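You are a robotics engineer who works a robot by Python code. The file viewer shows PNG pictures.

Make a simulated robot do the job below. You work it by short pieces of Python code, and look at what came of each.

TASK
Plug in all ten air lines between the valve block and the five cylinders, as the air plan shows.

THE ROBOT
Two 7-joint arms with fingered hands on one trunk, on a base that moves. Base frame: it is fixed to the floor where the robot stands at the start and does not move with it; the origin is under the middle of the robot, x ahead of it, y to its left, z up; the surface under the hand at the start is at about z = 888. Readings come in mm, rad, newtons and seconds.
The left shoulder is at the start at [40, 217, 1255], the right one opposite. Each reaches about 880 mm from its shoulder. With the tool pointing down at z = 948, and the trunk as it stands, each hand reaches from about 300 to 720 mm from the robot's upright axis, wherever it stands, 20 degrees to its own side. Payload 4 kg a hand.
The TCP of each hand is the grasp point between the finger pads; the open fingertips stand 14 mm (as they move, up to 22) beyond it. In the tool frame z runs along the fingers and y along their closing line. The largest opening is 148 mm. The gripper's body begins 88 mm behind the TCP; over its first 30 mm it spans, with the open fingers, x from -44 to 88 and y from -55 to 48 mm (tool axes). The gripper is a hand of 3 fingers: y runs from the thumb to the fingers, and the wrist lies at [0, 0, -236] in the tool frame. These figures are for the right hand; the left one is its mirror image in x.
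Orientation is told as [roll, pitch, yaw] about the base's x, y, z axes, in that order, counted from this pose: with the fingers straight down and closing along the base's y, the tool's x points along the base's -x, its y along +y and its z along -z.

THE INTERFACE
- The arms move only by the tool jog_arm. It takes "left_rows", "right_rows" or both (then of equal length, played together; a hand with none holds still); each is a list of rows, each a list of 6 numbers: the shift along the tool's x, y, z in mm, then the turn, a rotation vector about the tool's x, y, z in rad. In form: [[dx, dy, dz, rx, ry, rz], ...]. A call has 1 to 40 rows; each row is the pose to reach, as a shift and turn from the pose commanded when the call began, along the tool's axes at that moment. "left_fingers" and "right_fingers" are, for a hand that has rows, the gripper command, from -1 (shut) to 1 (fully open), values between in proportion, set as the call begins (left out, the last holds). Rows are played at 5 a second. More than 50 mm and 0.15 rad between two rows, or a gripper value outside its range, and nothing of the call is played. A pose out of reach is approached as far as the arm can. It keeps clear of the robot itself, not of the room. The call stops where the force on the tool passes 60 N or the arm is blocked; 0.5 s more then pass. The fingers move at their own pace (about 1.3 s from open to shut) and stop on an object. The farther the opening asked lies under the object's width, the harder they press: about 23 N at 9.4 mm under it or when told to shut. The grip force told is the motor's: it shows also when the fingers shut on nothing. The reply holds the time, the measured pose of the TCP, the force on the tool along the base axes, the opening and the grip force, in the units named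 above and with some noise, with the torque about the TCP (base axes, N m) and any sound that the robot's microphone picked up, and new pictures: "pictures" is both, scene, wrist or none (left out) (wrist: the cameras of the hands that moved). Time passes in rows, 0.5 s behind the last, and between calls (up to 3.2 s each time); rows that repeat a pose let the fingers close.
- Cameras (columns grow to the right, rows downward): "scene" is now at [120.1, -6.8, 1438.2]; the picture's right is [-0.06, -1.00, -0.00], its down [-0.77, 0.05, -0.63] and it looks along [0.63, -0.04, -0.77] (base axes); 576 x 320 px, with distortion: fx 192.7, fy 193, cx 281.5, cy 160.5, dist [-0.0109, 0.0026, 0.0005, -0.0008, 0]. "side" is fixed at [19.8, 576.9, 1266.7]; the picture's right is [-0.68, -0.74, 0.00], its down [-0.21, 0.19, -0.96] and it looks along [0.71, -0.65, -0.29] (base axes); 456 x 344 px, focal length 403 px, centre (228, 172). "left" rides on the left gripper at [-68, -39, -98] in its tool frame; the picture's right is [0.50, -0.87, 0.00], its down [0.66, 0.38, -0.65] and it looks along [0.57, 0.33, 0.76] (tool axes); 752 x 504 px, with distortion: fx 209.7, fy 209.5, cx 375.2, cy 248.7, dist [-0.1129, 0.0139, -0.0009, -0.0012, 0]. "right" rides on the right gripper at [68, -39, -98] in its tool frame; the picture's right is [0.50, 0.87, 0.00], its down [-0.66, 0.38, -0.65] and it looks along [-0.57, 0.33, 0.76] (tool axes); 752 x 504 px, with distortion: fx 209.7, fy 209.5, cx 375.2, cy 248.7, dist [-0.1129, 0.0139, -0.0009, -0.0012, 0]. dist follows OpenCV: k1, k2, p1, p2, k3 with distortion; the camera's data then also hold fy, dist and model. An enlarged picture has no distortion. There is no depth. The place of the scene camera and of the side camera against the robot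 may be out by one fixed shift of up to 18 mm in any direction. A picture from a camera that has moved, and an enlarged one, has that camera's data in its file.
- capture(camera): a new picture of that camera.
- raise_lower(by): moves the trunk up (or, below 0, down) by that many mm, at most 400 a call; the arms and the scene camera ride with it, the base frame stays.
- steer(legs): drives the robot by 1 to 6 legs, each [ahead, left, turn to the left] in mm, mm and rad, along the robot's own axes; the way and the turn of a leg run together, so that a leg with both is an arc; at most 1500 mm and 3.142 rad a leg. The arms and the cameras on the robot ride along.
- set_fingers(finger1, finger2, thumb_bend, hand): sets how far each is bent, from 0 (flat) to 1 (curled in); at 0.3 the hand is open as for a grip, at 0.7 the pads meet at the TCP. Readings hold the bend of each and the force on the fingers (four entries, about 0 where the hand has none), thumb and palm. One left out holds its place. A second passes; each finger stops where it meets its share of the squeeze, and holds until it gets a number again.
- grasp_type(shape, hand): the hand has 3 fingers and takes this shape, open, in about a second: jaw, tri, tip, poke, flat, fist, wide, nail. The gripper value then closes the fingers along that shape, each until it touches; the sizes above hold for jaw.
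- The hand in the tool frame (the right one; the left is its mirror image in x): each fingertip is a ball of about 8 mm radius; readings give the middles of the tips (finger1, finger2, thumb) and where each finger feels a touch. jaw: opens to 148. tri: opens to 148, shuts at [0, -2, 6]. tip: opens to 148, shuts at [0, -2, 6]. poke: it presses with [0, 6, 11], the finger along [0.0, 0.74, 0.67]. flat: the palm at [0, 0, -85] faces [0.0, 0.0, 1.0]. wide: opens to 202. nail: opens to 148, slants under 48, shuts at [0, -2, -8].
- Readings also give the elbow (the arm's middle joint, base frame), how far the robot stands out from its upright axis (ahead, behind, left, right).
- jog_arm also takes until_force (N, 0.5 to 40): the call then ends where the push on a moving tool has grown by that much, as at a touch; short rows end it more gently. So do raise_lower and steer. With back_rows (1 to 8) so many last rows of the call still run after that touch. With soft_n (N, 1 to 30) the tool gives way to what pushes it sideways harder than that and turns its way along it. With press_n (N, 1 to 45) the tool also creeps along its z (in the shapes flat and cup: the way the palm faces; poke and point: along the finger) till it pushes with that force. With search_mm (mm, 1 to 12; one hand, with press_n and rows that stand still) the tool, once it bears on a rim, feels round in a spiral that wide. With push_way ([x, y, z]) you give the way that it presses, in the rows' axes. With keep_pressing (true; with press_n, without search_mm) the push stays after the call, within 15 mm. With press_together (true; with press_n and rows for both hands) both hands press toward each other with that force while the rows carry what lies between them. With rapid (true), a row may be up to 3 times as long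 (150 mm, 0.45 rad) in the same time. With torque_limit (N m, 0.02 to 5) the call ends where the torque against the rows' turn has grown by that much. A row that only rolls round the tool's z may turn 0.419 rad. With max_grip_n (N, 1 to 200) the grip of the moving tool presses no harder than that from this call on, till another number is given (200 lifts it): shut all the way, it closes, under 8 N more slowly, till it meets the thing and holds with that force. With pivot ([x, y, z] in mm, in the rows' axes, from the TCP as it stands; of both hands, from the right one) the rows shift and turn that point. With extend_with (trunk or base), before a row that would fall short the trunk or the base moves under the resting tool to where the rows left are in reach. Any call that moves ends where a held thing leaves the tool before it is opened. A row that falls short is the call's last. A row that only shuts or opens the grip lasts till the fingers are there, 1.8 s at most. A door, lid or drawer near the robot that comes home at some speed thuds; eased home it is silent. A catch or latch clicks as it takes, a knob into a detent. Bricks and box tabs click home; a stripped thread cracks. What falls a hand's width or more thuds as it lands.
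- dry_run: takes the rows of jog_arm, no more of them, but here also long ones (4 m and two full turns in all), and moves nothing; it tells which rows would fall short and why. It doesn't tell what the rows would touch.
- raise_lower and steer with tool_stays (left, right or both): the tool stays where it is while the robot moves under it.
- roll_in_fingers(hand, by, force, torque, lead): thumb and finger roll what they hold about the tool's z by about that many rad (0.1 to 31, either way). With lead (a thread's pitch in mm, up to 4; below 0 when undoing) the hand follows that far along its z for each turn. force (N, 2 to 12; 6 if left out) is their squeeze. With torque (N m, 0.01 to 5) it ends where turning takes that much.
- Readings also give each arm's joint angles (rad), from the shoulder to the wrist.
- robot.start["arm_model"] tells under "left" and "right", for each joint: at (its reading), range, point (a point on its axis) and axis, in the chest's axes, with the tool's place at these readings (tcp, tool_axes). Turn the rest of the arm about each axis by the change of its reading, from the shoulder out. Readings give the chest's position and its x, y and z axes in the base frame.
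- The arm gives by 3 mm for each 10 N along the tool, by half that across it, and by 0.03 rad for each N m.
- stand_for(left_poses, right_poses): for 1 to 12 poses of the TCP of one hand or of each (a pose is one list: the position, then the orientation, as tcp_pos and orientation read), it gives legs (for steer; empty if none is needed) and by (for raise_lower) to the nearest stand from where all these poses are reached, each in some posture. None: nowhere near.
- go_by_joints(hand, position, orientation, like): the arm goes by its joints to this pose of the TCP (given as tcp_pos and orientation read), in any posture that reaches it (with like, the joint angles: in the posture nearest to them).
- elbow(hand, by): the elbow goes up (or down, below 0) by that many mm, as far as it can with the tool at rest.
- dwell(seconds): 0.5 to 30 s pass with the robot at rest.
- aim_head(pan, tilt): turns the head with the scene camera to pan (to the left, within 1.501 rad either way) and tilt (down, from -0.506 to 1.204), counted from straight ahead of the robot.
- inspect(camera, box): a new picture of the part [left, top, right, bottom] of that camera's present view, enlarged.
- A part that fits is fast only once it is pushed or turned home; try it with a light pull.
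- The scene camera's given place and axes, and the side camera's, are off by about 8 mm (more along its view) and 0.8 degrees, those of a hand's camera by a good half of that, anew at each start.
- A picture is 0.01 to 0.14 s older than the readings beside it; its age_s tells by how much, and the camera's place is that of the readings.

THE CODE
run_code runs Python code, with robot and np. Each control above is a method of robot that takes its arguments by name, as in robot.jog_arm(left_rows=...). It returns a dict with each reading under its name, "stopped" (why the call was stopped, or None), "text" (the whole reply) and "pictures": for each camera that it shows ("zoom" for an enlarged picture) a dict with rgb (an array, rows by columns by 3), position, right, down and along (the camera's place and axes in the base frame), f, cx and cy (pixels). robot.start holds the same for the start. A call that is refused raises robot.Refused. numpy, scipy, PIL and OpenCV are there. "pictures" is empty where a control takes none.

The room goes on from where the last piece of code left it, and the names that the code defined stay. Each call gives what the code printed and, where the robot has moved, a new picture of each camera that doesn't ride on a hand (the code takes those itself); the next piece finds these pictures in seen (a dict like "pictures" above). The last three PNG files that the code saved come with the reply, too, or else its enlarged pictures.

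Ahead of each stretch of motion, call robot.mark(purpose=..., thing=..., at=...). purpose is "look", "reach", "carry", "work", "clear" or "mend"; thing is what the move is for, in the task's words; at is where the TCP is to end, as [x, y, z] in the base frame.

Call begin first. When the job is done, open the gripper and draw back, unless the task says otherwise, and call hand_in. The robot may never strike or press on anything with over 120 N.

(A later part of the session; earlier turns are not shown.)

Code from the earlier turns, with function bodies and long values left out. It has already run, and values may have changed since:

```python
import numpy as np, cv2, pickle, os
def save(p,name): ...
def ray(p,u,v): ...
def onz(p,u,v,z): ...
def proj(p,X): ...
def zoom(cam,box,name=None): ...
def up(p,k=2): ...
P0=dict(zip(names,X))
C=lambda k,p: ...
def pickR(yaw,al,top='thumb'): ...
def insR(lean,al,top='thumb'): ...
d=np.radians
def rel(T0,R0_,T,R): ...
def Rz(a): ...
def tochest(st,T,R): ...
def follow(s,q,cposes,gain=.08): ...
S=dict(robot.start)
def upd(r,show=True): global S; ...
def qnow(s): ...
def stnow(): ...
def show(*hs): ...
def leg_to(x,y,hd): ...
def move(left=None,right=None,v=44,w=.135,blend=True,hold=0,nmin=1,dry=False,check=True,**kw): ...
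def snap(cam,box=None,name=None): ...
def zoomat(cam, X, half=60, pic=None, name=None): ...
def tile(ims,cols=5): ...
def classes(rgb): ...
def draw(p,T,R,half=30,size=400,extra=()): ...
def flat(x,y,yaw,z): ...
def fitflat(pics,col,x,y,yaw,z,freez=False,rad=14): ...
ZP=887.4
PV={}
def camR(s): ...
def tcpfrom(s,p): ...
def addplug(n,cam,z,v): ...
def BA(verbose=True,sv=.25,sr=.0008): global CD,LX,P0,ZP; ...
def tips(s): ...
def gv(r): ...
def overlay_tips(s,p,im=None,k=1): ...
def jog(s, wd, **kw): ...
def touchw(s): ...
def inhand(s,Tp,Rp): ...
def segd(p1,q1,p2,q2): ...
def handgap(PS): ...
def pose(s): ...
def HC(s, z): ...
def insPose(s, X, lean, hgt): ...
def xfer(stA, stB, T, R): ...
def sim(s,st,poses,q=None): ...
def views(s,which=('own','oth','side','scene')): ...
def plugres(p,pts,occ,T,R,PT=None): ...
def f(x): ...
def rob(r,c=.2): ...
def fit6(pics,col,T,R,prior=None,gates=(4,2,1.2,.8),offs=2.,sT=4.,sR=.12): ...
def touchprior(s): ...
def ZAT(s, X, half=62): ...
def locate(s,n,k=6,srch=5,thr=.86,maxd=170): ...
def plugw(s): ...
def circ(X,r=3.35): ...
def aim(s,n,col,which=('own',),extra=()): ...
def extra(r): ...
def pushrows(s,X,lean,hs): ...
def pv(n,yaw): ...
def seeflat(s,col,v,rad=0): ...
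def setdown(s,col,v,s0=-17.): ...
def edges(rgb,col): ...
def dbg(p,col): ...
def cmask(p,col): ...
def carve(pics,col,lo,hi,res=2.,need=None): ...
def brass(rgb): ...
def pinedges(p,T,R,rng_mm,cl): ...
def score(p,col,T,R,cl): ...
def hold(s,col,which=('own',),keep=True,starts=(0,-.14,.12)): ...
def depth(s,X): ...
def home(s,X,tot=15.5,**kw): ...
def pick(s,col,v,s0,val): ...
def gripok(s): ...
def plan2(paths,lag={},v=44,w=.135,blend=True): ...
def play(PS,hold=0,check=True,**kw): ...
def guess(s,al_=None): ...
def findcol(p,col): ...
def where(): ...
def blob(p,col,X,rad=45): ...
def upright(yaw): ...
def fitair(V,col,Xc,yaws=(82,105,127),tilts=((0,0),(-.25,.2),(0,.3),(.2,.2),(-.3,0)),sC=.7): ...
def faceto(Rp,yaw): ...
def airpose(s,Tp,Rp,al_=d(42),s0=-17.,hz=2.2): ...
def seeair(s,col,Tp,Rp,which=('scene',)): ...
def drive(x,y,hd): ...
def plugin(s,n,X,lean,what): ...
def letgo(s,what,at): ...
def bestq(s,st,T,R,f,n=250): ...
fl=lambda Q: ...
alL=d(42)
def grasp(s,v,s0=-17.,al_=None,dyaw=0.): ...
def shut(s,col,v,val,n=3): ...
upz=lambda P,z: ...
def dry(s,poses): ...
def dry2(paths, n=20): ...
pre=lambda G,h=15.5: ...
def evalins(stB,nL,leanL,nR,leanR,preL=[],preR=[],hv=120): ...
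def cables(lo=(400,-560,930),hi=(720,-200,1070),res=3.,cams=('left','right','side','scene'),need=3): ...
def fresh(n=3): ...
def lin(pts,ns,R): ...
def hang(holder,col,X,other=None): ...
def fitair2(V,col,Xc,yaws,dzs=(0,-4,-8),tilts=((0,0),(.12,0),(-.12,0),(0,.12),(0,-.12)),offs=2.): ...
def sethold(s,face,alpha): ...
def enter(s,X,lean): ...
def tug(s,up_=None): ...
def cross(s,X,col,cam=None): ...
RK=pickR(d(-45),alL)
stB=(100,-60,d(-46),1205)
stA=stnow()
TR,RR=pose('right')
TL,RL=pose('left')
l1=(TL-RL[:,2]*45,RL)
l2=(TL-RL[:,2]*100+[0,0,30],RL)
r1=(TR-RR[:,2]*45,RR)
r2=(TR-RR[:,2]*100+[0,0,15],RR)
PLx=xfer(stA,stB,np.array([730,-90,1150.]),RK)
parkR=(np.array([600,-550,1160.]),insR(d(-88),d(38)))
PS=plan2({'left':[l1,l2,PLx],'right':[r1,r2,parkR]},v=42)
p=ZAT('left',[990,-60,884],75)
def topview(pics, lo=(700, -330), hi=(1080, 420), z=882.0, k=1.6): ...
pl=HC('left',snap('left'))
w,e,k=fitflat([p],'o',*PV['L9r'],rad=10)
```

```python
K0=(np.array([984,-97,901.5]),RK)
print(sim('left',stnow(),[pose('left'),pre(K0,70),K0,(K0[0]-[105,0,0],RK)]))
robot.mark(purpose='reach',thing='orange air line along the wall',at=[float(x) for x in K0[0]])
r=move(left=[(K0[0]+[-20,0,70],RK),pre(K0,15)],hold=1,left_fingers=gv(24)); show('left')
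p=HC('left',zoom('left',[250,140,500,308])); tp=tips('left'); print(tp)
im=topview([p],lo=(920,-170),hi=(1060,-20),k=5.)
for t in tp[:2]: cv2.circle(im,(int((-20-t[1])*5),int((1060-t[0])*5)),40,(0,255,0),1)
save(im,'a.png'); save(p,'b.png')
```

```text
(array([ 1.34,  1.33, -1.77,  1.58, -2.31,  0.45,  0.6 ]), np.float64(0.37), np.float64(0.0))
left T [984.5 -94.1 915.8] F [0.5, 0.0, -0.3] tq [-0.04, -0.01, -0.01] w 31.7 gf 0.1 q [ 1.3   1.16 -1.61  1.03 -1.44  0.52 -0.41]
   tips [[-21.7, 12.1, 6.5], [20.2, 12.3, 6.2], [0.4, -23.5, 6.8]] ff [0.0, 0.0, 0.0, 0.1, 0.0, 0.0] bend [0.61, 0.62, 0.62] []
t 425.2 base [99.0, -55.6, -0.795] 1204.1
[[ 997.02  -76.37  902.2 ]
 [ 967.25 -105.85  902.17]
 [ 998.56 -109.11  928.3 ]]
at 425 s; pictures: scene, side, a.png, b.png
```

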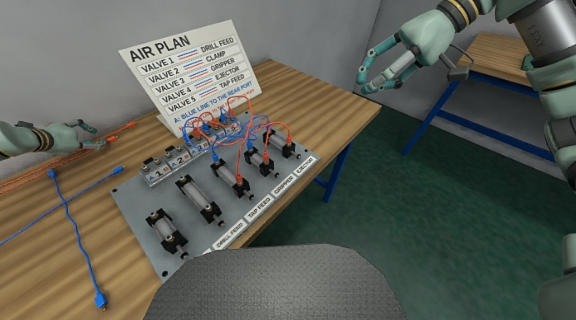

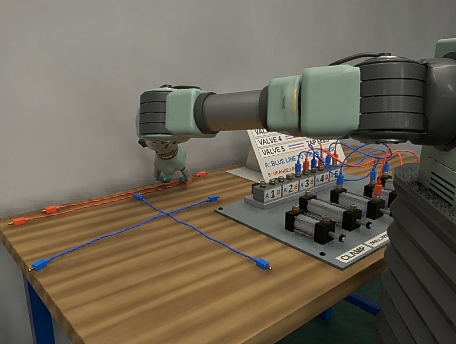

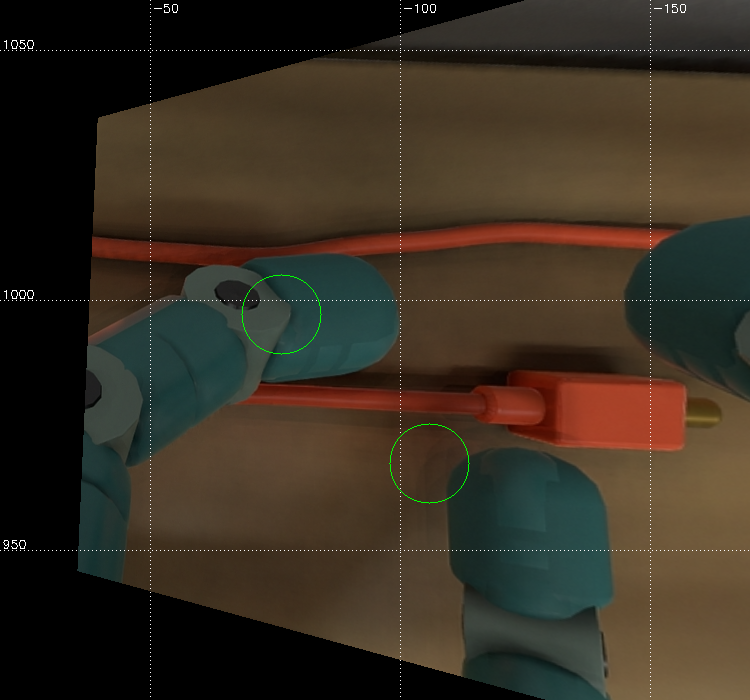

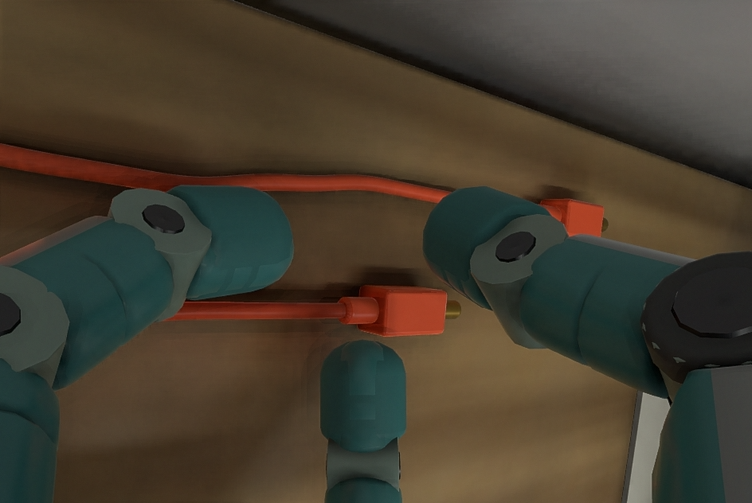

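```python
robot.mark(purpose='work',thing='orange air line along the wall, drawn into reach',at=[877,-96,901.5])
r=jog('left',[[-1.5,0,-5],[-2,0,-10],[-2,0,-13],[-2,0,-14.5]],until_force=4); show('left'); print(tips('left'))
F=S['left_ft_force'][2]; dz=0.3*max(0,F-2)
xs=[3,9,18,30,44,58,72,85,96,103,105]
r=jog('left',[[-x,0,dz] for x in xs]); show('left'); print(tips('left'))
pl=HC('left',snap('left')); save(topview([pl],lo=(780,-260),hi=(1060,130),k=2.6),'a.png'); save(pl,'b.png'); save(zoomat('side',[900,-20,890],50),'c.png')
```

```text
left T [980.6 -97.6 902.6] F [-0.2, -0.1, -0.3] tq [0.02, -0.02, -0.03] w 31.7 gf 0.1 q [ 1.27  1.15 -1.6   1.02 -1.42  0.49 -0.41]
   tips [[-21.7, 12.1, 6.5], [20.2, 12.3, 6.2], [0.4, -23.5, 6.8]] ff [0.1, 0.0, 0.0, 0.0, 0.1, 0.0] bend [0.61, 0.62, 0.62] []
t 426.5 base [99.1, -55.6, -0.795] 1204.1
[[ 994.13  -79.53  888.61]
 [ 964.38 -109.03  888.56]
 [ 995.68 -112.27  914.72]]
left T [875.2 -96.4 902.8] F [0.1, -0.1, -1.3] tq [-0.05, -0.01, -0.03] w 31.6 gf 0.0 q [ 1.27  1.37 -1.67  1.62 -2.33  0.49  0.58]
   tips [[-21.7, 12.1, 6.5], [20.2, 12.3, 6.2], [0.4, -23.5, 6.8]] ff [0.1, 0.0, 0.0, 0.0, 0.0, 0.0] bend [0.61, 0.61, 0.62] []
t 429.2 base [99.0, -55.6, -0.795] 1204.1
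[[ 888.44  -78.68  889.31]
 [ 858.64 -108.14  889.27]
 [ 889.94 -111.43  915.42]]
at 429 s; pictures: scene, side, a.png, b.png, c.png
```

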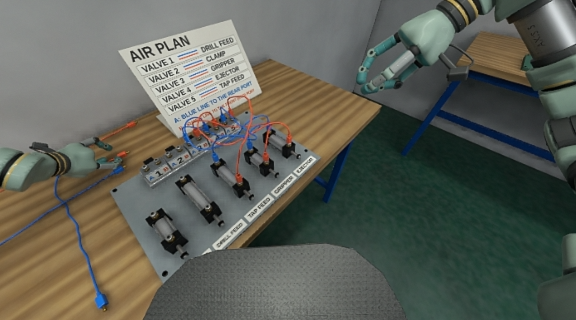

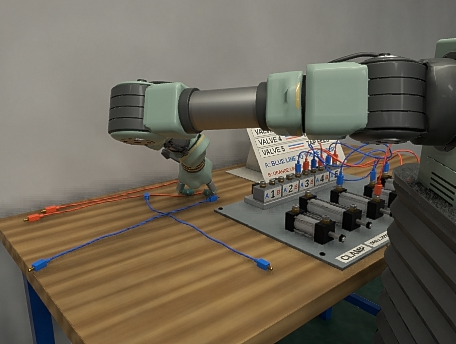

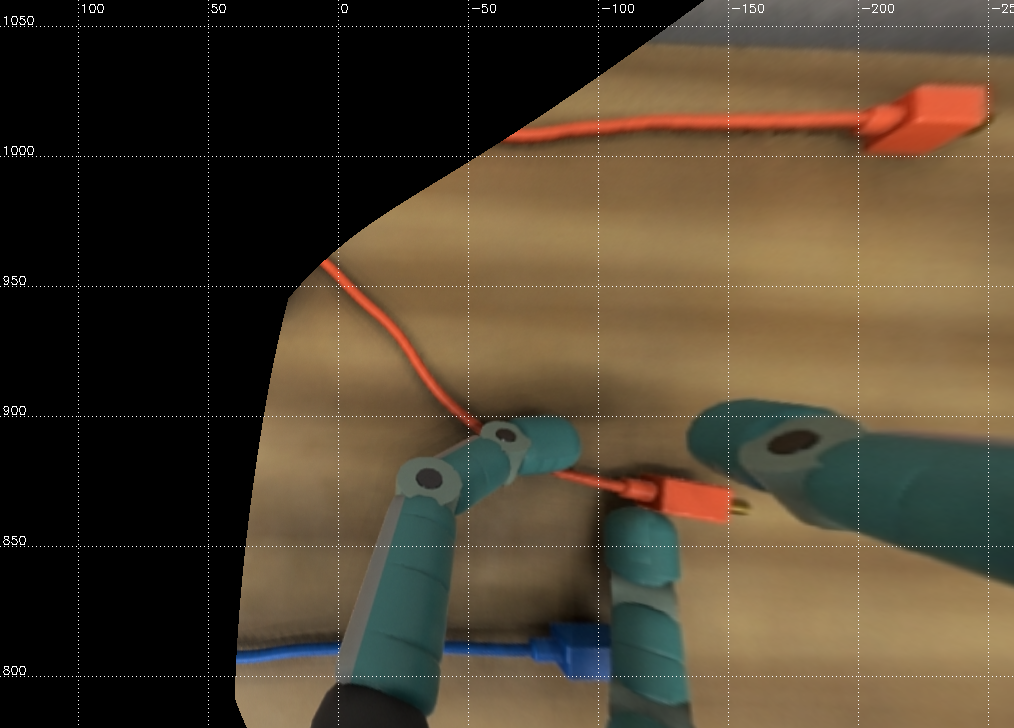

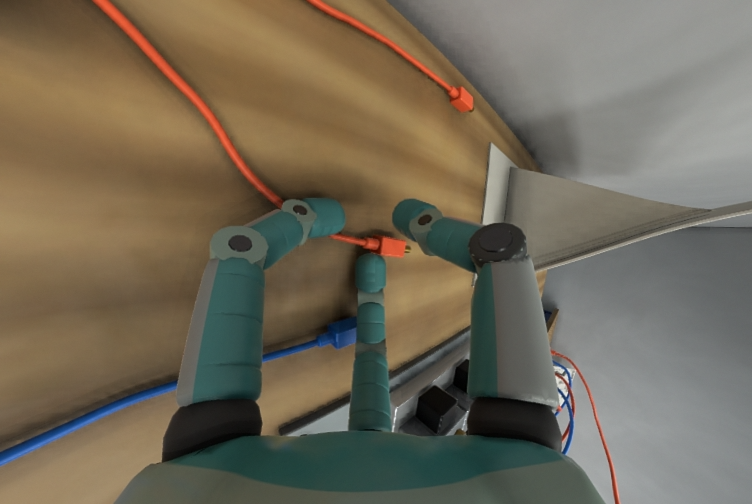

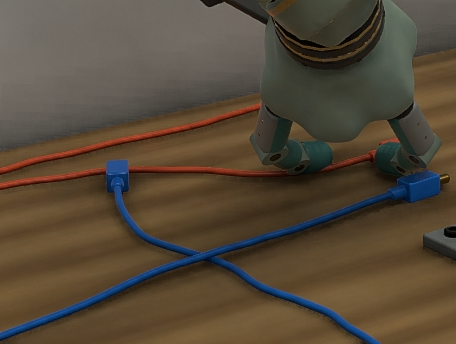

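```python
p=HC('left',zoom('left',[320,190,470,290])); v9,e,k=fitflat([p],'o',866,-146,d(-99),ZP,rad=10); print(v9,np.degrees(v9[2]),e)
TL,RL=pose('left'); st=stnow()
for dz in (0,-80,-140):
    o=[]
    for yw in (-98,-104,-110,-116):
        vv=v9.copy(); vv[2]=d(yw); vv[0]-=(-98-yw)*.9; Gp=grasp('left',vv); q4,m4,w4=sim('left',(st[0],st[1],st[2],st[3]+dz),[(TL,RL),pre((TL,RL),22),pre(Gp,25),Gp]); o.append((yw,float(m4),float(w4),round(float(q4[3]),2)))
    print(dz,o)
for yw in (-98,-104,-110):
    vv=v9.copy(); vv[2]=d(yw); vv[0]-=(-98-yw)*.9; Gp=grasp('left',vv); print(yw,dry2({'left':[pre((TL,RL),22),pre(Gp,25),Gp]},n=15)[0])
save(draw(p,*flat(*v9)),'a.png')
```

```text
[ 867.37 -140.19   -1.74  885.84] -99.85833734463122 0.0893595904608405
0 [(-98, 0.55, 0.0, 0.59), (-104, 0.16, 1.6, 0.19), (-110, 0.03, 24.4, 0.07), (-116, 0.06, 44.3, 0.09)]
-80 [(-98, 0.71, 0.0, 0.77), (-104, 0.55, 0.0, 0.59), (-110, 0.16, 1.7, 0.19), (-116, 0.39, 26.8, 0.43)]
-140 [(-98, 0.75, 0.0, 0.81), (-104, 0.61, 0.0, 0.64), (-110, 0.32, 0.0, 0.36), (-116, 0.3, 22.8, 0.33)]
-98 {}
-104 {}
-110 {'left hand would fall short': 'row 10, 11, 12, 13, 14, 15 (row 10: the arm is stretched; short by 1.0 mm and 0.052 rad; the last pose is in reach with the trunk moved by -100.0 mm; with extend_with the robot looks for a place from which the rows are in reach)'}
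at 429 s; pictures: scene, side, a.png
```

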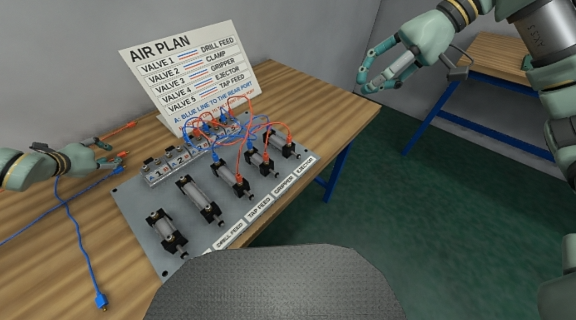

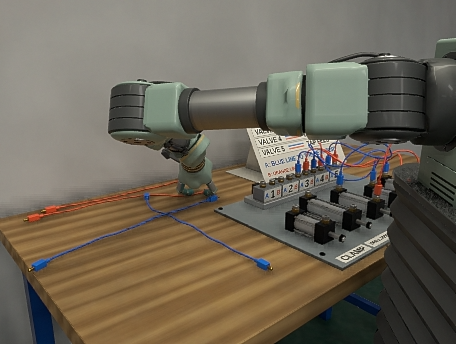

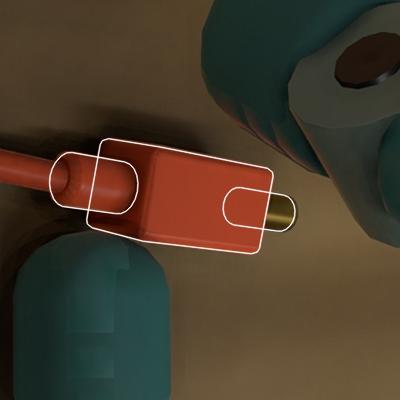

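```python
G9=grasp('left',v9)
robot.mark(purpose='reach',thing='orange air line from the back, right plug',at=[float(x) for x in G9[0]])
r=move(left=[pre((TL,RL),20),pre(G9,22)],hold=1,left_fingers=gv(19.5),blend=8); show('left')
v9b,im=seeflat('left','o',v9,rad=16); save(im,'a.png')
pl=HC('left',snap('left')); save(topview([pl],lo=(780,-260),hi=(1060,130),k=2.6),'b.png')
```

```text
left T [ 870.1 -125.1  919.1] F [-0.2, -0.4, -0.1] tq [0.02, 0.01, -0.01] w 21.6 gf 0.0 q [ 1.25  1.02 -1.49  0.6  -1.06  1.5  -2.08]
   tips [[-16.4, 10.5, 5.6], [17.5, 10.6, 6.2], [-0.1, -18.6, 5.9]] ff [0.0, 0.1, 0.0, 0.0, 0.0, 0.0] bend [0.64, 0.64, 0.64] []
t 432.0 base [99.0, -55.6, -0.795] 1209.1
plug [ 859.78 -143.66] yaw -123.6 rms 0.06 312 shift [-7.59 -3.47] -23.7
at 432 s; pictures: scene, side, a.png, b.png
```

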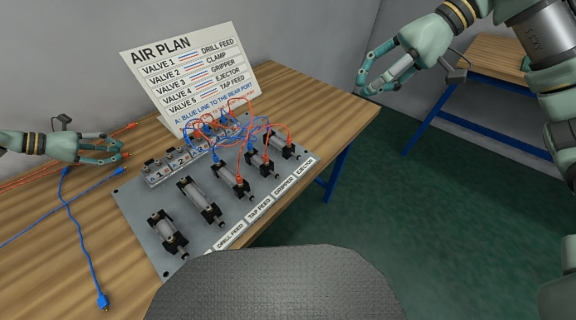

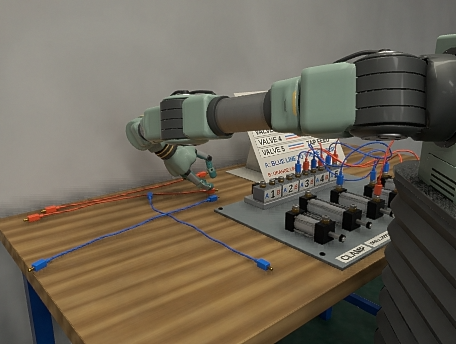

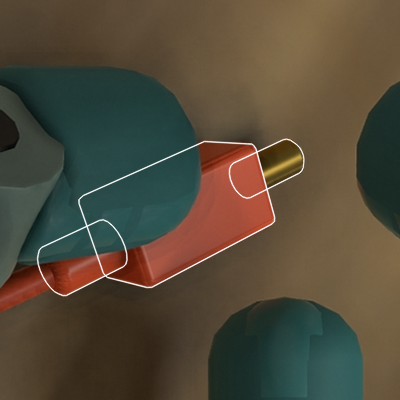

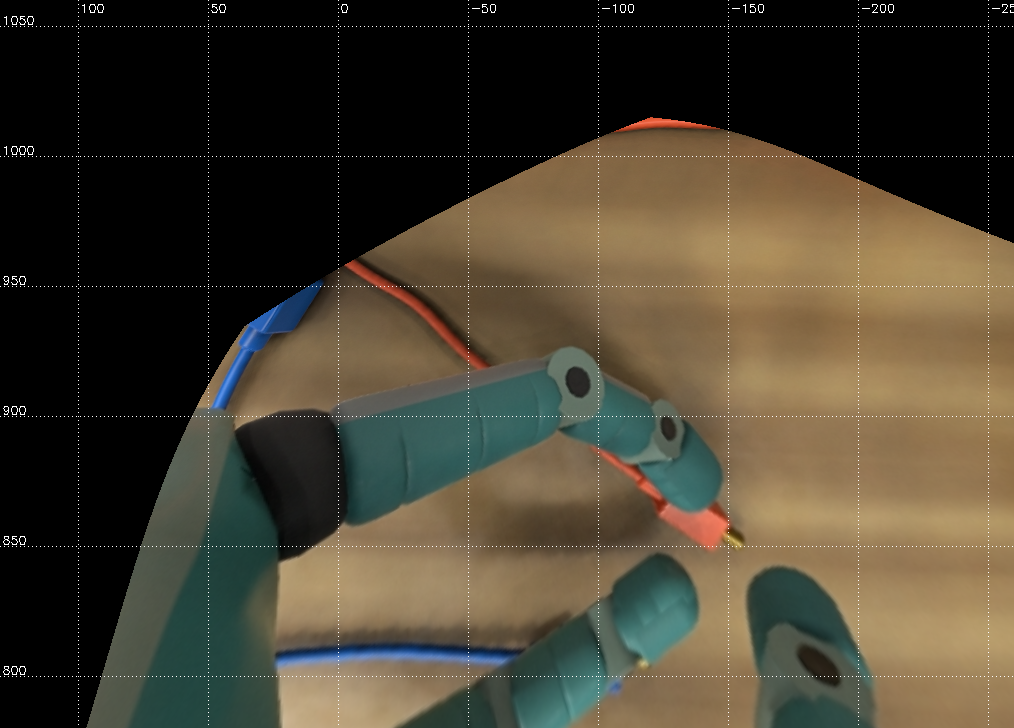

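```python
TL,RL=pose('left'); st=stnow()
def simst(s,st0,st1,P,q):
    # the base moves under a resting tool
    cp=[tochest(tuple(np.array(st0)+(np.array(st1)-st0)*f),*P) for f in np.linspace(0,1,14)[1:]]
    qs,mm,w=follow(s,q,cp); return qs[-1],round(mm,2),round(w,1)
for st1 in [(st[0],st[1],st[2],1210-100),(st[0],st[1],st[2],1210-160),(105,-56,d(-58),1210),(105,-56,d(-64),1210),(105,-90,d(-58),1210),(105,-90,d(-64),1210),(105,-75,d(-56),1130)]:
    o=[]; q1,m1,w1=simst('left',st,st1,(TL,RL),qnow('left'))
    for a_,dy in ((42,0),(48,0),(48,4),(52,4)):
        Gp=grasp('left',v9b,al_=d(a_),dyaw=d(dy)); q4,m4,w4=sim('left',st1,[(TL,RL),pre(Gp,15),Gp],q1); o.append((a_,dy,float(m4),float(w4),round(float(q4[3]),2)))
    print(np.round([st1[0],st1[1],np.degrees(st1[2]),st1[3]]),m1,o,q4.round(1))
save(np.zeros((8,8,3),np.uint8),'a.png')
```

```text
[  99.  -56.  -46. 1110.] 0.51 [(42, 0, 0.39, 75.4, 0.43), (48, 0, 0.3, 61.8, 0.34), (48, 4, 0.34, 44.5, 0.38), (52, 4, 0.21, 34.4, 0.37)] [ 1.6  0.8 -1.8  0.4 -1.3  1.9 -2.4]
[  99.  -56.  -46. 1050.] 0.52 [(42, 0, 0.35, 79.8, 0.39), (48, 0, 0.02, 64.4, 0.05), (48, 4, 0.3, 46.0, 0.33), (52, 4, 0.18, 37.6, 0.33)] [ 1.7  0.8 -1.9  0.3 -1.4  2.1 -2.4]
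[ 105.  -56.  -58. 1210.] 0.52 [(42, 0, 0.35, 53.1, 0.38), (48, 0, 0.0, 30.1, 0.03), (48, 4, 0.04, 13.7, 0.07), (52, 4, 0.22, 0.3, 0.25)] [ 1.2  1.  -1.6  0.3 -1.3  1.9 -2.6]
[ 105.  -56.  -64. 1210.] 0.54 [(42, 0, 0.08, 37.2, 0.12), (48, 0, 0.25, 18.6, 0.34), (48, 4, 0.19, 0.6, 0.23), (52, 4, 0.47, 0.0, 0.51)] [ 1.1  1.3 -1.5  0.5 -1.2  1.8 -2.5]
[ 105.  -90.  -58. 1210.] 0.52 [(42, 0, 0.28, 55.0, 0.33), (48, 0, 0.0, 30.0, 0.03), (48, 4, 0.04, 13.5, 0.07), (52, 4, 0.26, 0.1, 0.3)] [ 1.2  1.1 -1.6  0.3 -1.3  1.9 -2.6]
[ 105.  -90.  -64. 1210.] 0.54 [(42, 0, 0.03, 43.1, 0.08), (48, 0, 0.23, 20.3, 0.33), (48, 4, 0.16, 1.6, 0.19), (52, 4, 0.46, 0.0, 0.5)] [ 1.   1.3 -1.5  0.5 -1.2  1.8 -2.5]
[ 105.  -75.  -56. 1130.] 0.54 [(42, 0, 0.0, 38.5, 0.03), (48, 0, 0.25, 13.5, 0.32), (48, 4, 0.29, 0.1, 0.33), (52, 4, 0.48, 0.0, 0.52)] [ 1.4  1.2 -1.6  0.5 -1.5  2.  -2.4]
at 432 s; pictures: a.png
```

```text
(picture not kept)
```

```python
pr=HC('right',snap('right')); save(pr,'a.png'); print(S['stands out'],pr['position'])
z=ZAT('right',[330,-60,880],120)
if z is not None: save(z,'b.png')
save(zoom('side',[330,190,456,320]),'c.png')
```

```text
[635.0, 276.0, 714.0, 562.0] [ 175.33 -583.02 1214.23]
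at 432 s; pictures: a.png, c.png
```

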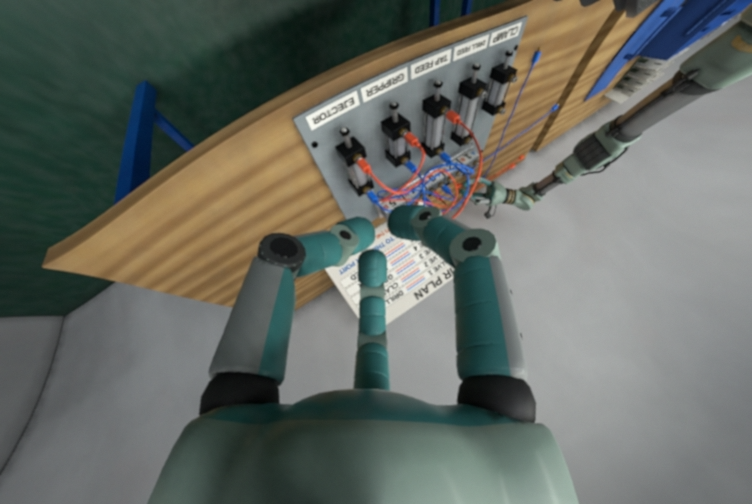

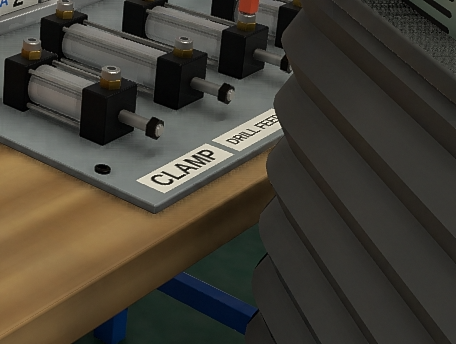

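```python
pz=C('side',zoom('side',[330,190,456,320])); 
for uv in ((273,150),(268,175),(258,225)):
    o,dd=ray(pz,*uv); h2=dd[:2]/np.linalg.norm(dd[:2]); c=np.array(st[:2])-o[:2]; print('support',round(abs(h2[0]*c[1]-h2[1]*c[0])),'dir',round(np.degrees(np.arctan2(h2[0],-h2[1]))),'z',round(o[2]+dd[2]*(c@h2)/np.linalg.norm(dd[:2])))
for st1 in [(102,-56,d(-66),1210),(102,-56,d(-70),1210),(102,-30,d(-70),1210),(102,-30,d(-75),1210),(102,0,d(-70),1210)]:
    o=[]; q1,m1,w1=simst('left',st,st1,(TL,RL),qnow('left'))
    for a_,dy in ((44,3),(47,3),(50,3)):
        Gp=grasp('left',v9b,al_=d(a_),dyaw=d(dy)); q4,m4,w4=sim('left',st1,[(TL,RL),pre(Gp,15),Gp],q1); o.append((a_,dy,float(m4),float(w4),round(float(q4[3]),2)))
    Hp=(np.array([880,40,1345.]),pickR(d(-50),alL)); Hq=(np.array([640,40,1440.]),pickR(d(-50),alL))
    q5,m5,w5=sim('left',st1,[Gp,(np.array([870,-90,1050.]),pickR(d(-105),alL)),(np.array([875,-20,1250.]),pickR(d(-70),alL)),Hp,(np.array([880,40,1400.]),Hp[1]),Hq],q4)
    q6,m6,w6=simst('left',st1,(80,-190,d(-5),1210),Hq,q5)
    print(np.round([st1[0],st1[1],np.degrees(st1[2]),st1[3]]),m1,o,q4.round(1),'lift',m5,w5,q5.round(1),'turn',m6,w6,q6.round(1))
save(np.zeros((8,8,3),np.uint8),'a.png')
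```

```text
support 190 dir 24 z 984
support 191 dir 24 z 968
support 193 dir 24 z 936
[ 102.  -56.  -66. 1210.] 0.54 [(44, 3, 0.3, 24.4, 0.33), (47, 3, 0.16, 8.1, 0.27), (50, 3, 0.25, 0.2, 0.29)] [ 1.1  1.2 -1.5  0.3 -1.2  2.  -2.7] lift 0.18 0.0 [ 1.1  2.4 -0.1  1.7 -1.7  2.1 -0.5] turn 0.19 0.0 [-0.5  2.4  0.9  1.2 -1.1  1.5 -0.9]
[ 102.  -56.  -70. 1210.] 0.55 [(44, 3, 0.03, 18.0, 0.07), (47, 3, 0.16, 3.7, 0.2), (50, 3, 0.37, 0.0, 0.4)] [ 0.9  1.4 -1.4  0.4 -1.1  1.9 -2.6] lift 0.0 22.1 [ 1.1  2.6 -0.3  1.7 -1.5  2.  -0.6] turn 0.1 0.0 [-0.4  2.4  0.9  1.2 -1.   1.5 -0.9]
[ 102.  -30.  -70. 1210.] 0.55 [(44, 3, 0.03, 16.3, 0.07), (47, 3, 0.16, 3.1, 0.19), (50, 3, 0.37, 0.0, 0.41)] [ 1.   1.3 -1.4  0.4 -1.1  1.8 -2.6] lift 0.0 1.5 [ 1.1  2.6 -0.2  1.7 -1.5  1.9 -0.5] turn 0.1 0.0 [-0.4  2.4  0.9  1.2 -1.   1.5 -0.9]
[ 102.  -30.  -75. 1210.] 0.56 [(44, 3, 0.04, 11.4, 0.08), (47, 3, 0.18, 0.8, 0.22), (50, 3, 0.39, 0.0, 0.47)] [ 0.8  1.5 -1.5  0.5 -0.9  1.8 -2.6] lift 0.0 107.4 [ 1.1  2.6 -0.2  1.7 -1.6  2.1 -0.5] turn 0.09 0.0 [-0.5  2.4  0.9  1.2 -1.   1.5 -0.9]
[ 102.    0.  -70. 1210.] 0.55 [(44, 3, 0.03, 16.8, 0.07), (47, 3, 0.17, 3.9, 0.2), (50, 3, 0.34, 0.0, 0.37)] [ 1.   1.3 -1.5  0.4 -1.2  1.8 -2.5] lift 0.12 0.0 [ 1.   2.4 -0.1  1.8 -1.6  2.  -0.4] turn 0.18 0.0 [-0.5  2.4  0.9  1.2 -1.   1.5 -0.9]
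at 432 s; pictures: a.png
```

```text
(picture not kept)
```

```python
for st1 in [(122,-50,d(-60),1210),(124,-30,d(-62),1210),(124,0,d(-62),1210)]:
    o=[]; q1,m1,w1=simst('left',st,st1,(TL,RL),qnow('left'))
    for a_,dy in ((42,3),(45,3),(48,3)):
        Gp=grasp('left',v9b,al_=d(a_),dyaw=d(dy)); q4,m4,w4=sim('left',st1,[(TL,RL),pre(Gp,15),Gp],q1); o.append((a_,dy,float(m4),float(w4),round(float(q4[3]),2)))
    print(np.round([st1[0],st1[1],np.degrees(st1[2]),st1[3]]),m1,o,q4.round(1))
    Hp=(np.array([865,-110,1150.]),pickR(d(-80),alL))
    q5,m5,w5=sim('left',st1,[Gp,(np.array([865,-125,960.]),pickR(d(-115),alL)),Hp],q4); print('  first lift',m5,w5,q5.round(1))
    for st2 in [(95,-130,d(-30),1210),(90,-160,d(-20),1210)]:
        P2=xfer(st2,st1,*Hp); Hq=(np.array([860,80,1345.]),pickR(d(-25),alL)); Hr=(np.array([620,30,1440.]),pickR(d(-10),alL))
        q6,m6,w6=sim('left',st2,[P2,Hq,Hr],q5); print('  then',st2[:2],P2[0].round(),m6,w6,q6.round(1))
save(np.zeros((8,8,3),np.uint8),'a.png')
```

```text
[ 122.  -50.  -60. 1210.] 0.55 [(42, 3, 0.17, 4.3, 0.21), (45, 3, 0.34, 0.0, 0.37), (48, 3, 0.49, 0.0, 0.53)] [ 1.1  1.2 -1.5  0.5 -1.2  1.8 -2.5]
  first lift 0.64 0.0 [ 1.4  1.7 -1.1  1.5 -1.5  1.4 -1. ]
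  then (95, -130) [ 768.  190. 1150.] 0.23 0.0 [ 2.7  1.1 -1.6  1.8 -2.6  2.6 -0.1]
  then (90, -160) [ 698.  272. 1150.] 0.38 0.0 [ 2.5  1.  -1.4  1.8 -2.5  2.4 -0. ]
[ 124.  -30.  -62. 1210.] 0.56 [(42, 3, 0.23, 0.2, 0.27), (45, 3, 0.44, 0.0, 0.48), (48, 3, 0.56, 0.0, 0.59)] [ 1.1  1.2 -1.5  0.6 -1.2  1.7 -2.4]
  first lift 0.69 0.0 [ 1.3  1.8 -1.1  1.5 -1.5  1.3 -1. ]
  then (95, -130) [ 766.  195. 1150.] 0.22 0.0 [ 2.7  1.1 -1.6  1.8 -2.6  2.6 -0.1]
  then (90, -160) [ 694.  276. 1150.] 0.37 0.0 [ 2.5  1.  -1.4  1.8 -2.5  2.4 -0. ]
[ 124.    0.  -62. 1210.] 0.56 [(42, 3, 0.16, 1.3, 0.2), (45, 3, 0.4, 0.0, 0.43), (48, 3, 0.52, 0.0, 0.55)] [ 1.2  1.2 -1.5  0.6 -1.2  1.7 -2.4]
  first lift 0.67 0.0 [ 1.4  1.7 -1.1  1.5 -1.5  1.3 -0.9]
  then (95, -130) [ 782.  169. 1150.] 0.22 0.0 [ 2.7  1.1 -1.6  1.8 -2.6  2.6 -0.1]
  then (90, -160) [ 714.  254. 1150.] 0.4 0.0 [ 2.5  1.  -1.5  1.8 -2.4  2.4 -0. ]
at 432 s; pictures: a.png
```

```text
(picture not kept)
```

```python
G9=grasp('left',v9b,al_=d(45),dyaw=d(3))
robot.mark(purpose='reach',thing='orange air line from the back, right plug',at=[float(x) for x in G9[0]])
r=upd(robot.steer(legs=[leg_to(123,-35,d(-62))],tool_stays='left')); show('left')
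if not r['stopped']:
    r=move(left=[pre(G9,15.5)],hold=1); show('left')
    v9c,im=seeflat('left','o',v9b,rad=6); save(im,'a.png')
    G9=grasp('left',v9c,al_=d(45),dyaw=d(3)); print(robot.dry_run(left_rows=[[float(x) for x in rel(*pose('left'),*G9)]])['text'][:300])
```

```text
left T [ 868.8 -125.2  919.3] F [-0.9, -0.2, -0.1] tq [0.0, 0.01, 0.01] w 21.6 gf 0.0 q [ 0.94  1.54 -1.43  1.09 -0.71  1.16 -1.97]
   tips [[-16.4, 10.5, 5.6], [17.5, 10.6, 6.2], [-0.1, -18.6, 5.9]] ff [0.0, 0.0, 0.0, 0.1, 0.0, 0.0] bend [0.64, 0.64, 0.64] []
t 435.1 base [117.9, -38.3, -1.085] 1208.5
left T [ 868.8 -130.2  912. ] F [-0.4, -0.3, 0.3] tq [-0.03, 0.0, 0.0] w 21.7 gf 0.1 q [ 1.11  1.28 -1.44  0.58 -1.17  1.81 -2.47]
   tips [[-16.4, 10.5, 5.6], [17.5, 10.6, 6.2], [-0.1, -18.6, 5.9]] ff [0.0, 0.0, 0.1, 0.0, 0.0, 0.1] bend [0.64, 0.64, 0.64] []
t 436.5 base [117.9, -38.3, -1.085] 1208.5
plug [ 859.98 -142.31] yaw -123.8 rms 0.03 377 shift [0.21 1.36] -0.2
every row is in reach
left fingertips at the last pose, as now bent (base frame): [[884.0, -135.0, 885.0], [855.0, -118.0, 885.0], [859.0, -144.0, 905.0]]
at 436 s; pictures: scene, side, a.png
```

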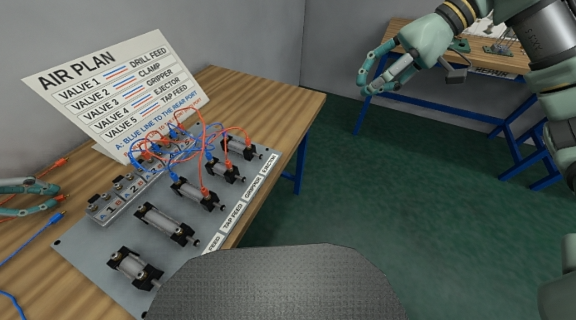

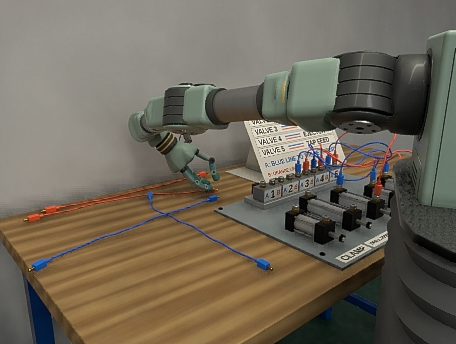

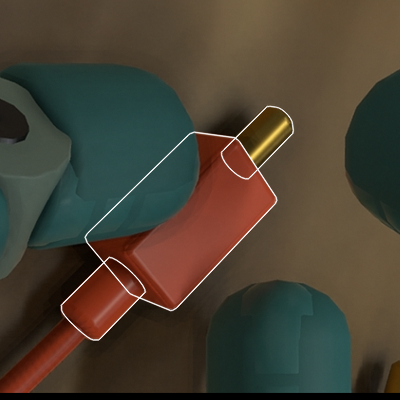

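```python
def pick(s,col,v,s0=-17.,val=-.95,**kw):
    T,R=grasp(s,v,s0,**kw); T0_=pose(s)[0]
    r=move(**{s:[(np.r_[T[:2],min(T0_[2]-2,T[2]+10)],R),(T,R)],s+'_fingers':gv(17.8)},v=8,check=False)
    v,im=seeflat(s,col,v); tp=tips(s); off=Rz(-v[2])@(tp[:2].mean(0)-v[[0,1,3]]); print('F',S[s+'_ft_force'],'ff',S[s+'_finger forces'],'tips mid in plug frame',off,'z',pose(s)[0][2])
    if abs(off[1])<1.9 and -20<off[0]<-15 and off[2]<4.3: return True,v,[im]+shut(s,col,v,val)
    return False,v,[im]
robot.mark(purpose='reach',thing='orange air line from the back, right plug',at=[float(x) for x in G9[0]])
ok,v9c,ims=pick('left','o',v9c,-16.8,-.95,al_=d(45),dyaw=d(2)); print(ok,gripok('left')); save(tile(ims,2),'a.png'); show('left')
save(zoomat('side',[900,100,890],110),'b.png')
```

```text
plug [ 858.78 -141.96] yaw -124.1 rms 0.04 469 shift [-1.2   0.35] -0.4
F [0.9, -0.3, 2.9] ff [1.8, 1.1, 0.0, 0.0, 0.1, 0.1] tips mid in plug frame [-17.87   0.71   2.9 ] z 898.3275262396312
shut ff [15.9, 16.2, 0.0, 0.0, 10.3, 0.1] bend [0.69, 0.69, 0.68] w 11.7 F [-0.1, 0.0, 2.0]
left scores [9.5, 8.9, 10.4] rms 0.11 alpha 38.4 face [ 0.66 -4.37 18.66] change [ 0.91 -0.07 -1.5 ] 3.4 deg touches [[-16.0, 6.9, 2.9], [-14.8, -6.9, 2.1], [-9.6, 0.5, 6.1]]
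True True
left T [ 867.3 -129.9  898.1] F [-0.1, 0.0, 2.0] tq [-0.03, 0.03, 0.01] w 11.7 gf 19.6 q [ 1.08  1.23 -1.45  0.48 -1.17  1.86 -2.56]
   tips [[-12.0, 2.7, 4.8], [11.8, 3.4, 5.1], [-0.2, -6.0, 2.2]] ff [15.9, 16.2, 0.0, 0.0, 10.3, 0.1] bend [0.69, 0.69, 0.68] [('left_touch', [[-7.2, 2.9, 4.6], [6.7, 3.3, 5.4], [-0.4, -3.3, 7.3]])]
t 438.9 base [117.9, -38.3, -1.085] 1208.5
at 439 s; pictures: scene, side, a.png, b.png
```

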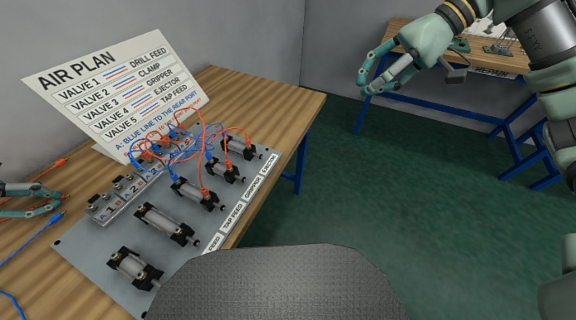

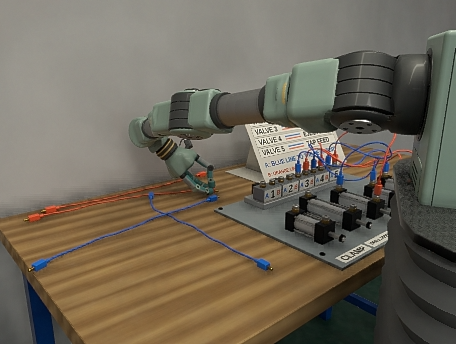

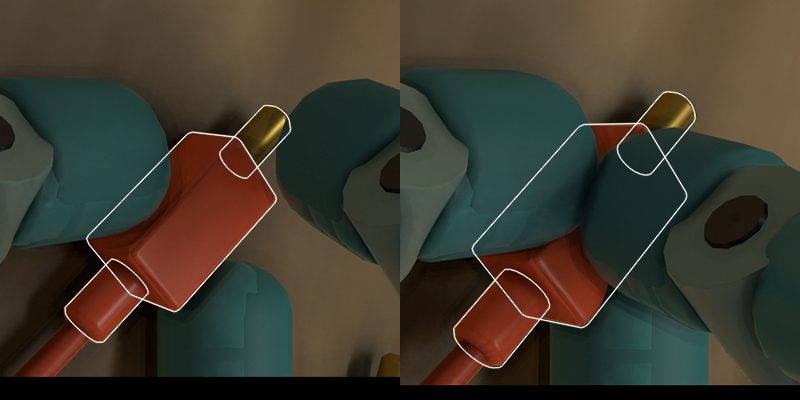

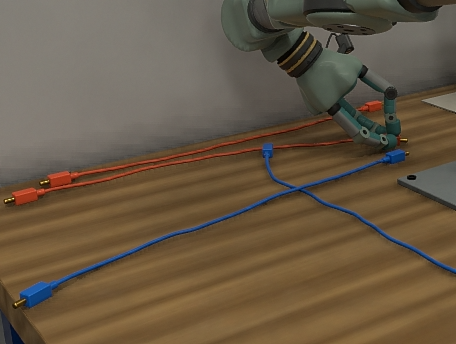

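```python
TL,RL=pose('left'); st=stnow(); aL=d(45)
stC=(80,-185,d(-5),1208)
for Hp in [(np.array([850,-60,1150.]),pickR(d(-65),aL)),(np.array([850,-90,1120.]),pickR(d(-60),aL)),(np.array([840,-60,1150.]),pickR(d(-55),d(38)))]:
    q5,m5,w5=sim('left',st,[(TL,RL),(TL+[0,3,45],Rz(d(6))@RL),Hp]); q6,m6,w6=simst('left',st,stC,Hp,q5)
    Hq=(np.array([890,110,1335.]),pickR(d(-15),d(30))); Hr=(np.array([620,20,1445.]),pickR(d(-10),d(30)))
    q7,m7,w7=sim('left',stC,[Hp,Hq,(Hq[0]+[0,0,50],Hq[1]),Hr],q6)
    print(m5,w5,q5.round(1),'|',m6,w6,q6.round(1),'|',m7,w7,q7.round(1))
for hx,hy in ((560,30),(540,0),(520,30)):
    o=[sim('right',stC,[xfer(stC,st,*pose('right')),(np.array([hx+70*np.cos(d(le)),hy+70*np.sin(d(le)),1070.]),insR(d(le),d(42))),(np.array([hx,hy,1010.]),insR(d(le),d(42)))])[1:] for le in (-130,-115,-100,-85,-70,-55)]
    print(hx,hy,[(float(a),float(b)) for a,b in o])
for le in (-70,-80,-90,-100): print('clampF',le,bestq('right',stC,P0['clampF']+[0,-10,20],insR(d(le),d(35)),lambda Q:(Q[:,0]>0)&(Q[:,5]<0)))
for le in (70,80,90): print('2B',le,bestq('left',stC,P0['2B']+[0,10,20],insR(d(le),d(38)),lambda Q:(Q[:,0]>0)&(Q[:,5]>0)))
save(np.zeros((8,8,3),np.uint8),'a.png')
```

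```text
0.53 0.0 [ 1.1  2.  -1.   1.7 -1.4  1.1 -0.6] | 0.0 12.3 [ 1.7  0.2 -0.9  0.  -2.1  1.7 -1.7] | 0.0 1899.8 [ 2.1  0.8 -1.1  1.8 -2.5  2.1  0.1]
0.53 0.0 [ 1.   2.  -1.   1.8 -1.5  0.9 -0.3] | 0.51 0.0 [ 1.5  0.3 -0.9  0.5 -2.1  1.6 -1.3] | 0.31 0.0 [ 2.3  0.8 -1.3  1.8 -2.4  1.9  0.2]
0.37 0.0 [ 0.8  2.2 -1.   1.9 -1.2  0.5 -0.3] | 0.0 71.7 [-1.2  2.6  1.   0.9 -0.6  0.9 -1.2] | 0.0 127.7 [-0.1  2.5  0.6  1.8 -1.5  0.9  0.5]
560 30 [(0.28, 0.0), (0.29, 0.0), (0.27, 0.0), (0.26, 0.0), (0.18, 0.0), (0.02, 0.0)]
540 0 [(0.31, 0.0), (0.3, 0.0), (0.28, 0.0), (0.26, 0.0), (0.24, 0.0), (0.17, 0.0)]
520 30 [(0.28, 0.0), (0.29, 0.0), (0.27, 0.0), (0.25, 0.0), (0.24, 0.0), (0.12, 0.0)]
clampF -70 (0.68, array([ 1.39,  0.28, -1.51,  1.83,  2.06, -1.27, -0.18]))
clampF -80 (0.58, array([ 1.45,  0.31, -1.6 ,  1.93,  1.89, -1.12,  0.05]))
clampF -90 (0.49, array([ 1.14,  0.28, -1.24,  2.02,  1.75, -1.55,  0.42]))
clampF -100 (0.41, array([ 1.12,  0.27, -1.24,  2.1 ,  1.63, -1.61,  0.69]))
2B 70 (0.58, array([ 1.34,  0.19, -1.15,  0.83, -1.91,  1.78,  1.33]))
2B 80 (0.72, array([ 1.49,  0.31, -1.61,  1.05, -1.39,  1.31,  1.69]))
2B 90 (0.78, array([ 1.47,  0.38, -1.56,  1.22, -1.53,  1.18,  2.04]))
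at 439 s; pictures: a.png
```

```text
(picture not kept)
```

```python
Hp=(np.array([862,-122,1120.]),pickR(d(-112),aL)); q5,m5,w5=sim('left',st,[(TL,RL),(TL+[0,3,45],Rz(d(3))@RL),Hp]); print(m5,w5,q5.round(1))
for st2 in [(95,-165,d(-36),1208),(90,-185,d(-32),1208),(85,-185,d(-28),1208)]:
    P2=xfer(st2,st,*Hp); Hq=(np.array([885,130,1335.]),pickR(d(-35),d(40))); Hr=(np.array([610,0,1445.]),pickR(d(-15),d(40)))
    q7,m7,w7=sim('left',st2,[P2,Hq,(Hq[0]+[0,0,50],Hq[1]),Hr],q5); q8,m8,w8=simst('left',st2,stC,Hr,q7)
    print(st2[:2],P2[0].round(),m7,w7,q7.round(1),'|',m8,w8,q8.round(1))
    for le in (-120,-105,-90):
        print('   catch there',le,sim('right',st2,[xfer(st2,st,*pose('right')),(np.array([560+70*np.cos(d(le)),15+70*np.sin(d(le)),1070.]),insR(d(le),d(42))),(np.array([560,15,1010.]),insR(d(le),d(42)))])[1:])
    print('   ins',[bestq('right',st2,P0['clampF']+[0,-10,20],insR(d(le),d(35)),lambda Q:(Q[:,0]>0)&(Q[:,5]<0))[0] for le in (-90,-105,-120)],[bestq('left',st2,P0['2B']+[0,10,20],insR(d(le),d(38)),lambda Q:(Q[:,0]>0)&(Q[:,5]>0))[0] for le in (65,80)])
save(np.zeros((8,8,3),np.uint8),'a.png')
```

```text
0.46 0.0 [ 1.6  1.5 -1.3  0.9 -1.7  2.  -2. ]
(95, -165) [ 800.   88. 1120.] 0.01 0.0 [ 3.   1.1 -1.7  1.9 -2.7  2.8 -0.3] | 0.08 0.0 [ 2.3  0.8 -1.3  1.6 -2.2  2.   0.1]
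   catch there -120 (np.float64(0.0), np.float64(110.5))
   catch there -105 (np.float64(0.0), np.float64(124.9))
   catch there -90 (np.float64(0.0), np.float64(173.5))
   ins [0.23, 0.26, 0.24] [0.96, 0.78]
(90, -185) [ 775.  117. 1120.] 0.0 1822.5 [ 1.7 -0.4 -2.6  0.  -2.9  2.9 -3. ] | 0.0 1717.7 [-1.2 -0.4 -2.6  0.  -2.9  2.9 -3. ]
   catch there -120 (np.float64(0.0), np.float64(104.3))
   catch there -105 (np.float64(0.0), np.float64(116.2))
   catch there -90 (np.float64(0.0), np.float64(163.8))
   ins [0.24, 0.26, 0.25] [1.03, 0.85]
(85, -185) [ 748.  164. 1120.] 0.17 20.2 [ 2.7  1.1 -1.5  1.8 -2.5  2.5 -0.2] | 0.3 0.0 [ 2.3  0.8 -1.3  1.6 -2.2  2.   0.1]
   catch there -120 (np.float64(0.0), np.float64(52.0))
   catch there -105 (np.float64(0.0), np.float64(64.7))
   catch there -90 (np.float64(0.0), np.float64(114.3))
   ins [0.31, 0.32, 0.3] [1.13, 0.93]
at 439 s; pictures: a.png
```

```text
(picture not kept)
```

```python
for st2 in [(95,-165,d(-38),1208),(95,-185,d(-36),1208)]:
  for yw,a_ in ((-95,40),(-95,30),(-70,30)):
    P2=xfer(st2,st,*Hp); Hq=(np.array([805,80,1340.]),pickR(d(-72),d(28))); Hr=(np.array([560+55*np.cos(d(yw)),15+55*np.sin(d(yw)),1450.]),pickR(d(yw),d(a_)))
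    q6,m6,w6=sim('left',st2,[P2,Hq,(Hq[0]+[-10,0,55],Hq[1])],q5); q7,m7,w7=sim('left',st2,[(Hq[0]+[-10,0,55],Hq[1]),Hr],q6); q8,m8,w8=simst('left',st2,stC,Hr,q7)
    print(st2[:2],yw,a_,P2[0].round(),m6,w6,q6.round(1),'|',m7,w7,q7.round(1),'|',m8,w8,q8.round(1))
save(np.zeros((8,8,3),np.uint8),'a.png')
```

```text
(95, -165) -95 40 [ 808.   63. 1120.] 0.37 0.0 [ 2.4  1.2 -1.3  0.6 -2.3  2.5 -1.8] | 0.2 0.0 [ 2.5  1.2 -1.1  1.4 -1.9  2.7 -1.2] | 0.28 0.0 [ 2.2  0.7 -1.3  1.  -1.5  2.3 -1.5]
(95, -165) -95 30 [ 808.   63. 1120.] 0.37 0.0 [ 2.4  1.2 -1.3  0.6 -2.3  2.5 -1.8] | 0.35 0.0 [ 2.3  1.3 -1.   1.5 -1.7  2.4 -1. ] | 0.56 0.0 [ 2.   0.7 -1.1  1.1 -1.4  2.1 -1.3]
(95, -165) -70 30 [ 808.   63. 1120.] 0.37 0.0 [ 2.4  1.2 -1.3  0.6 -2.3  2.5 -1.8] | 0.43 0.0 [ 2.3  1.3 -0.9  1.7 -1.9  2.3 -0.6] | 0.61 0.0 [ 2.   0.8 -0.9  1.4 -1.7  1.9 -0.8]
(95, -185) -95 40 [ 800.   68. 1120.] 0.32 0.0 [ 2.5  1.1 -1.4  0.4 -2.3  2.5 -2. ] | 0.18 0.0 [ 2.5  1.2 -1.2  1.4 -1.9  2.7 -1.3] | 0.26 0.0 [ 2.2  0.7 -1.3  1.  -1.5  2.3 -1.5]
(95, -185) -95 30 [ 800.   68. 1120.] 0.32 0.0 [ 2.5  1.1 -1.4  0.4 -2.3  2.5 -2. ] | 0.32 0.0 [ 2.3  1.3 -1.   1.5 -1.6  2.4 -1.1] | 0.54 0.0 [ 2.   0.7 -1.1  1.1 -1.4  2.1 -1.4]
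(95, -185) -70 30 [ 800.   68. 1120.] 0.32 0.0 [ 2.5  1.1 -1.4  0.4 -2.3  2.5 -2. ] | 0.41 0.0 [ 2.4  1.3 -0.9  1.7 -1.9  2.3 -0.7] | 0.61 0.0 [ 2.   0.8 -0.9  1.4 -1.6  1.8 -0.8]
at 439 s; pictures: a.png
```

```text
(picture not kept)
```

```python
st2=(95,-165,d(-38),1208)
robot.mark(purpose='carry',thing='orange air line from the back',at=[552,-40,1450])
r=move(left=[(TL+[0,3,45],Rz(d(3))@RL),Hp],v=40); show('left')
save(zoomat('side',[900,100,950],110),'a.png')
```

```text
left T [ 860.6 -121.4 1116.7] F [-0.7, -0.6, 0.1] tq [0.0, -0.02, -0.03] w 10.6 gf 17.0 q [ 1.52  1.51 -1.2   1.01 -1.64  2.   -1.92]
   tips [[-11.0, 3.7, 5.7], [11.8, 3.4, 5.1], [-0.2, -6.0, 2.2]] ff [17.9, 17.9, 0.1, 0.0, 6.0, 0.0] bend [0.69, 0.69, 0.68] [('left_touch', [[-6.6, 3.9, 5.3], [6.2, 3.4, 5.3], [0.8, -1.7, 6.0]])]
t 442.0 base [117.9, -38.3, -1.085] 1208.5
at 442 s; pictures: scene, side, a.png
```

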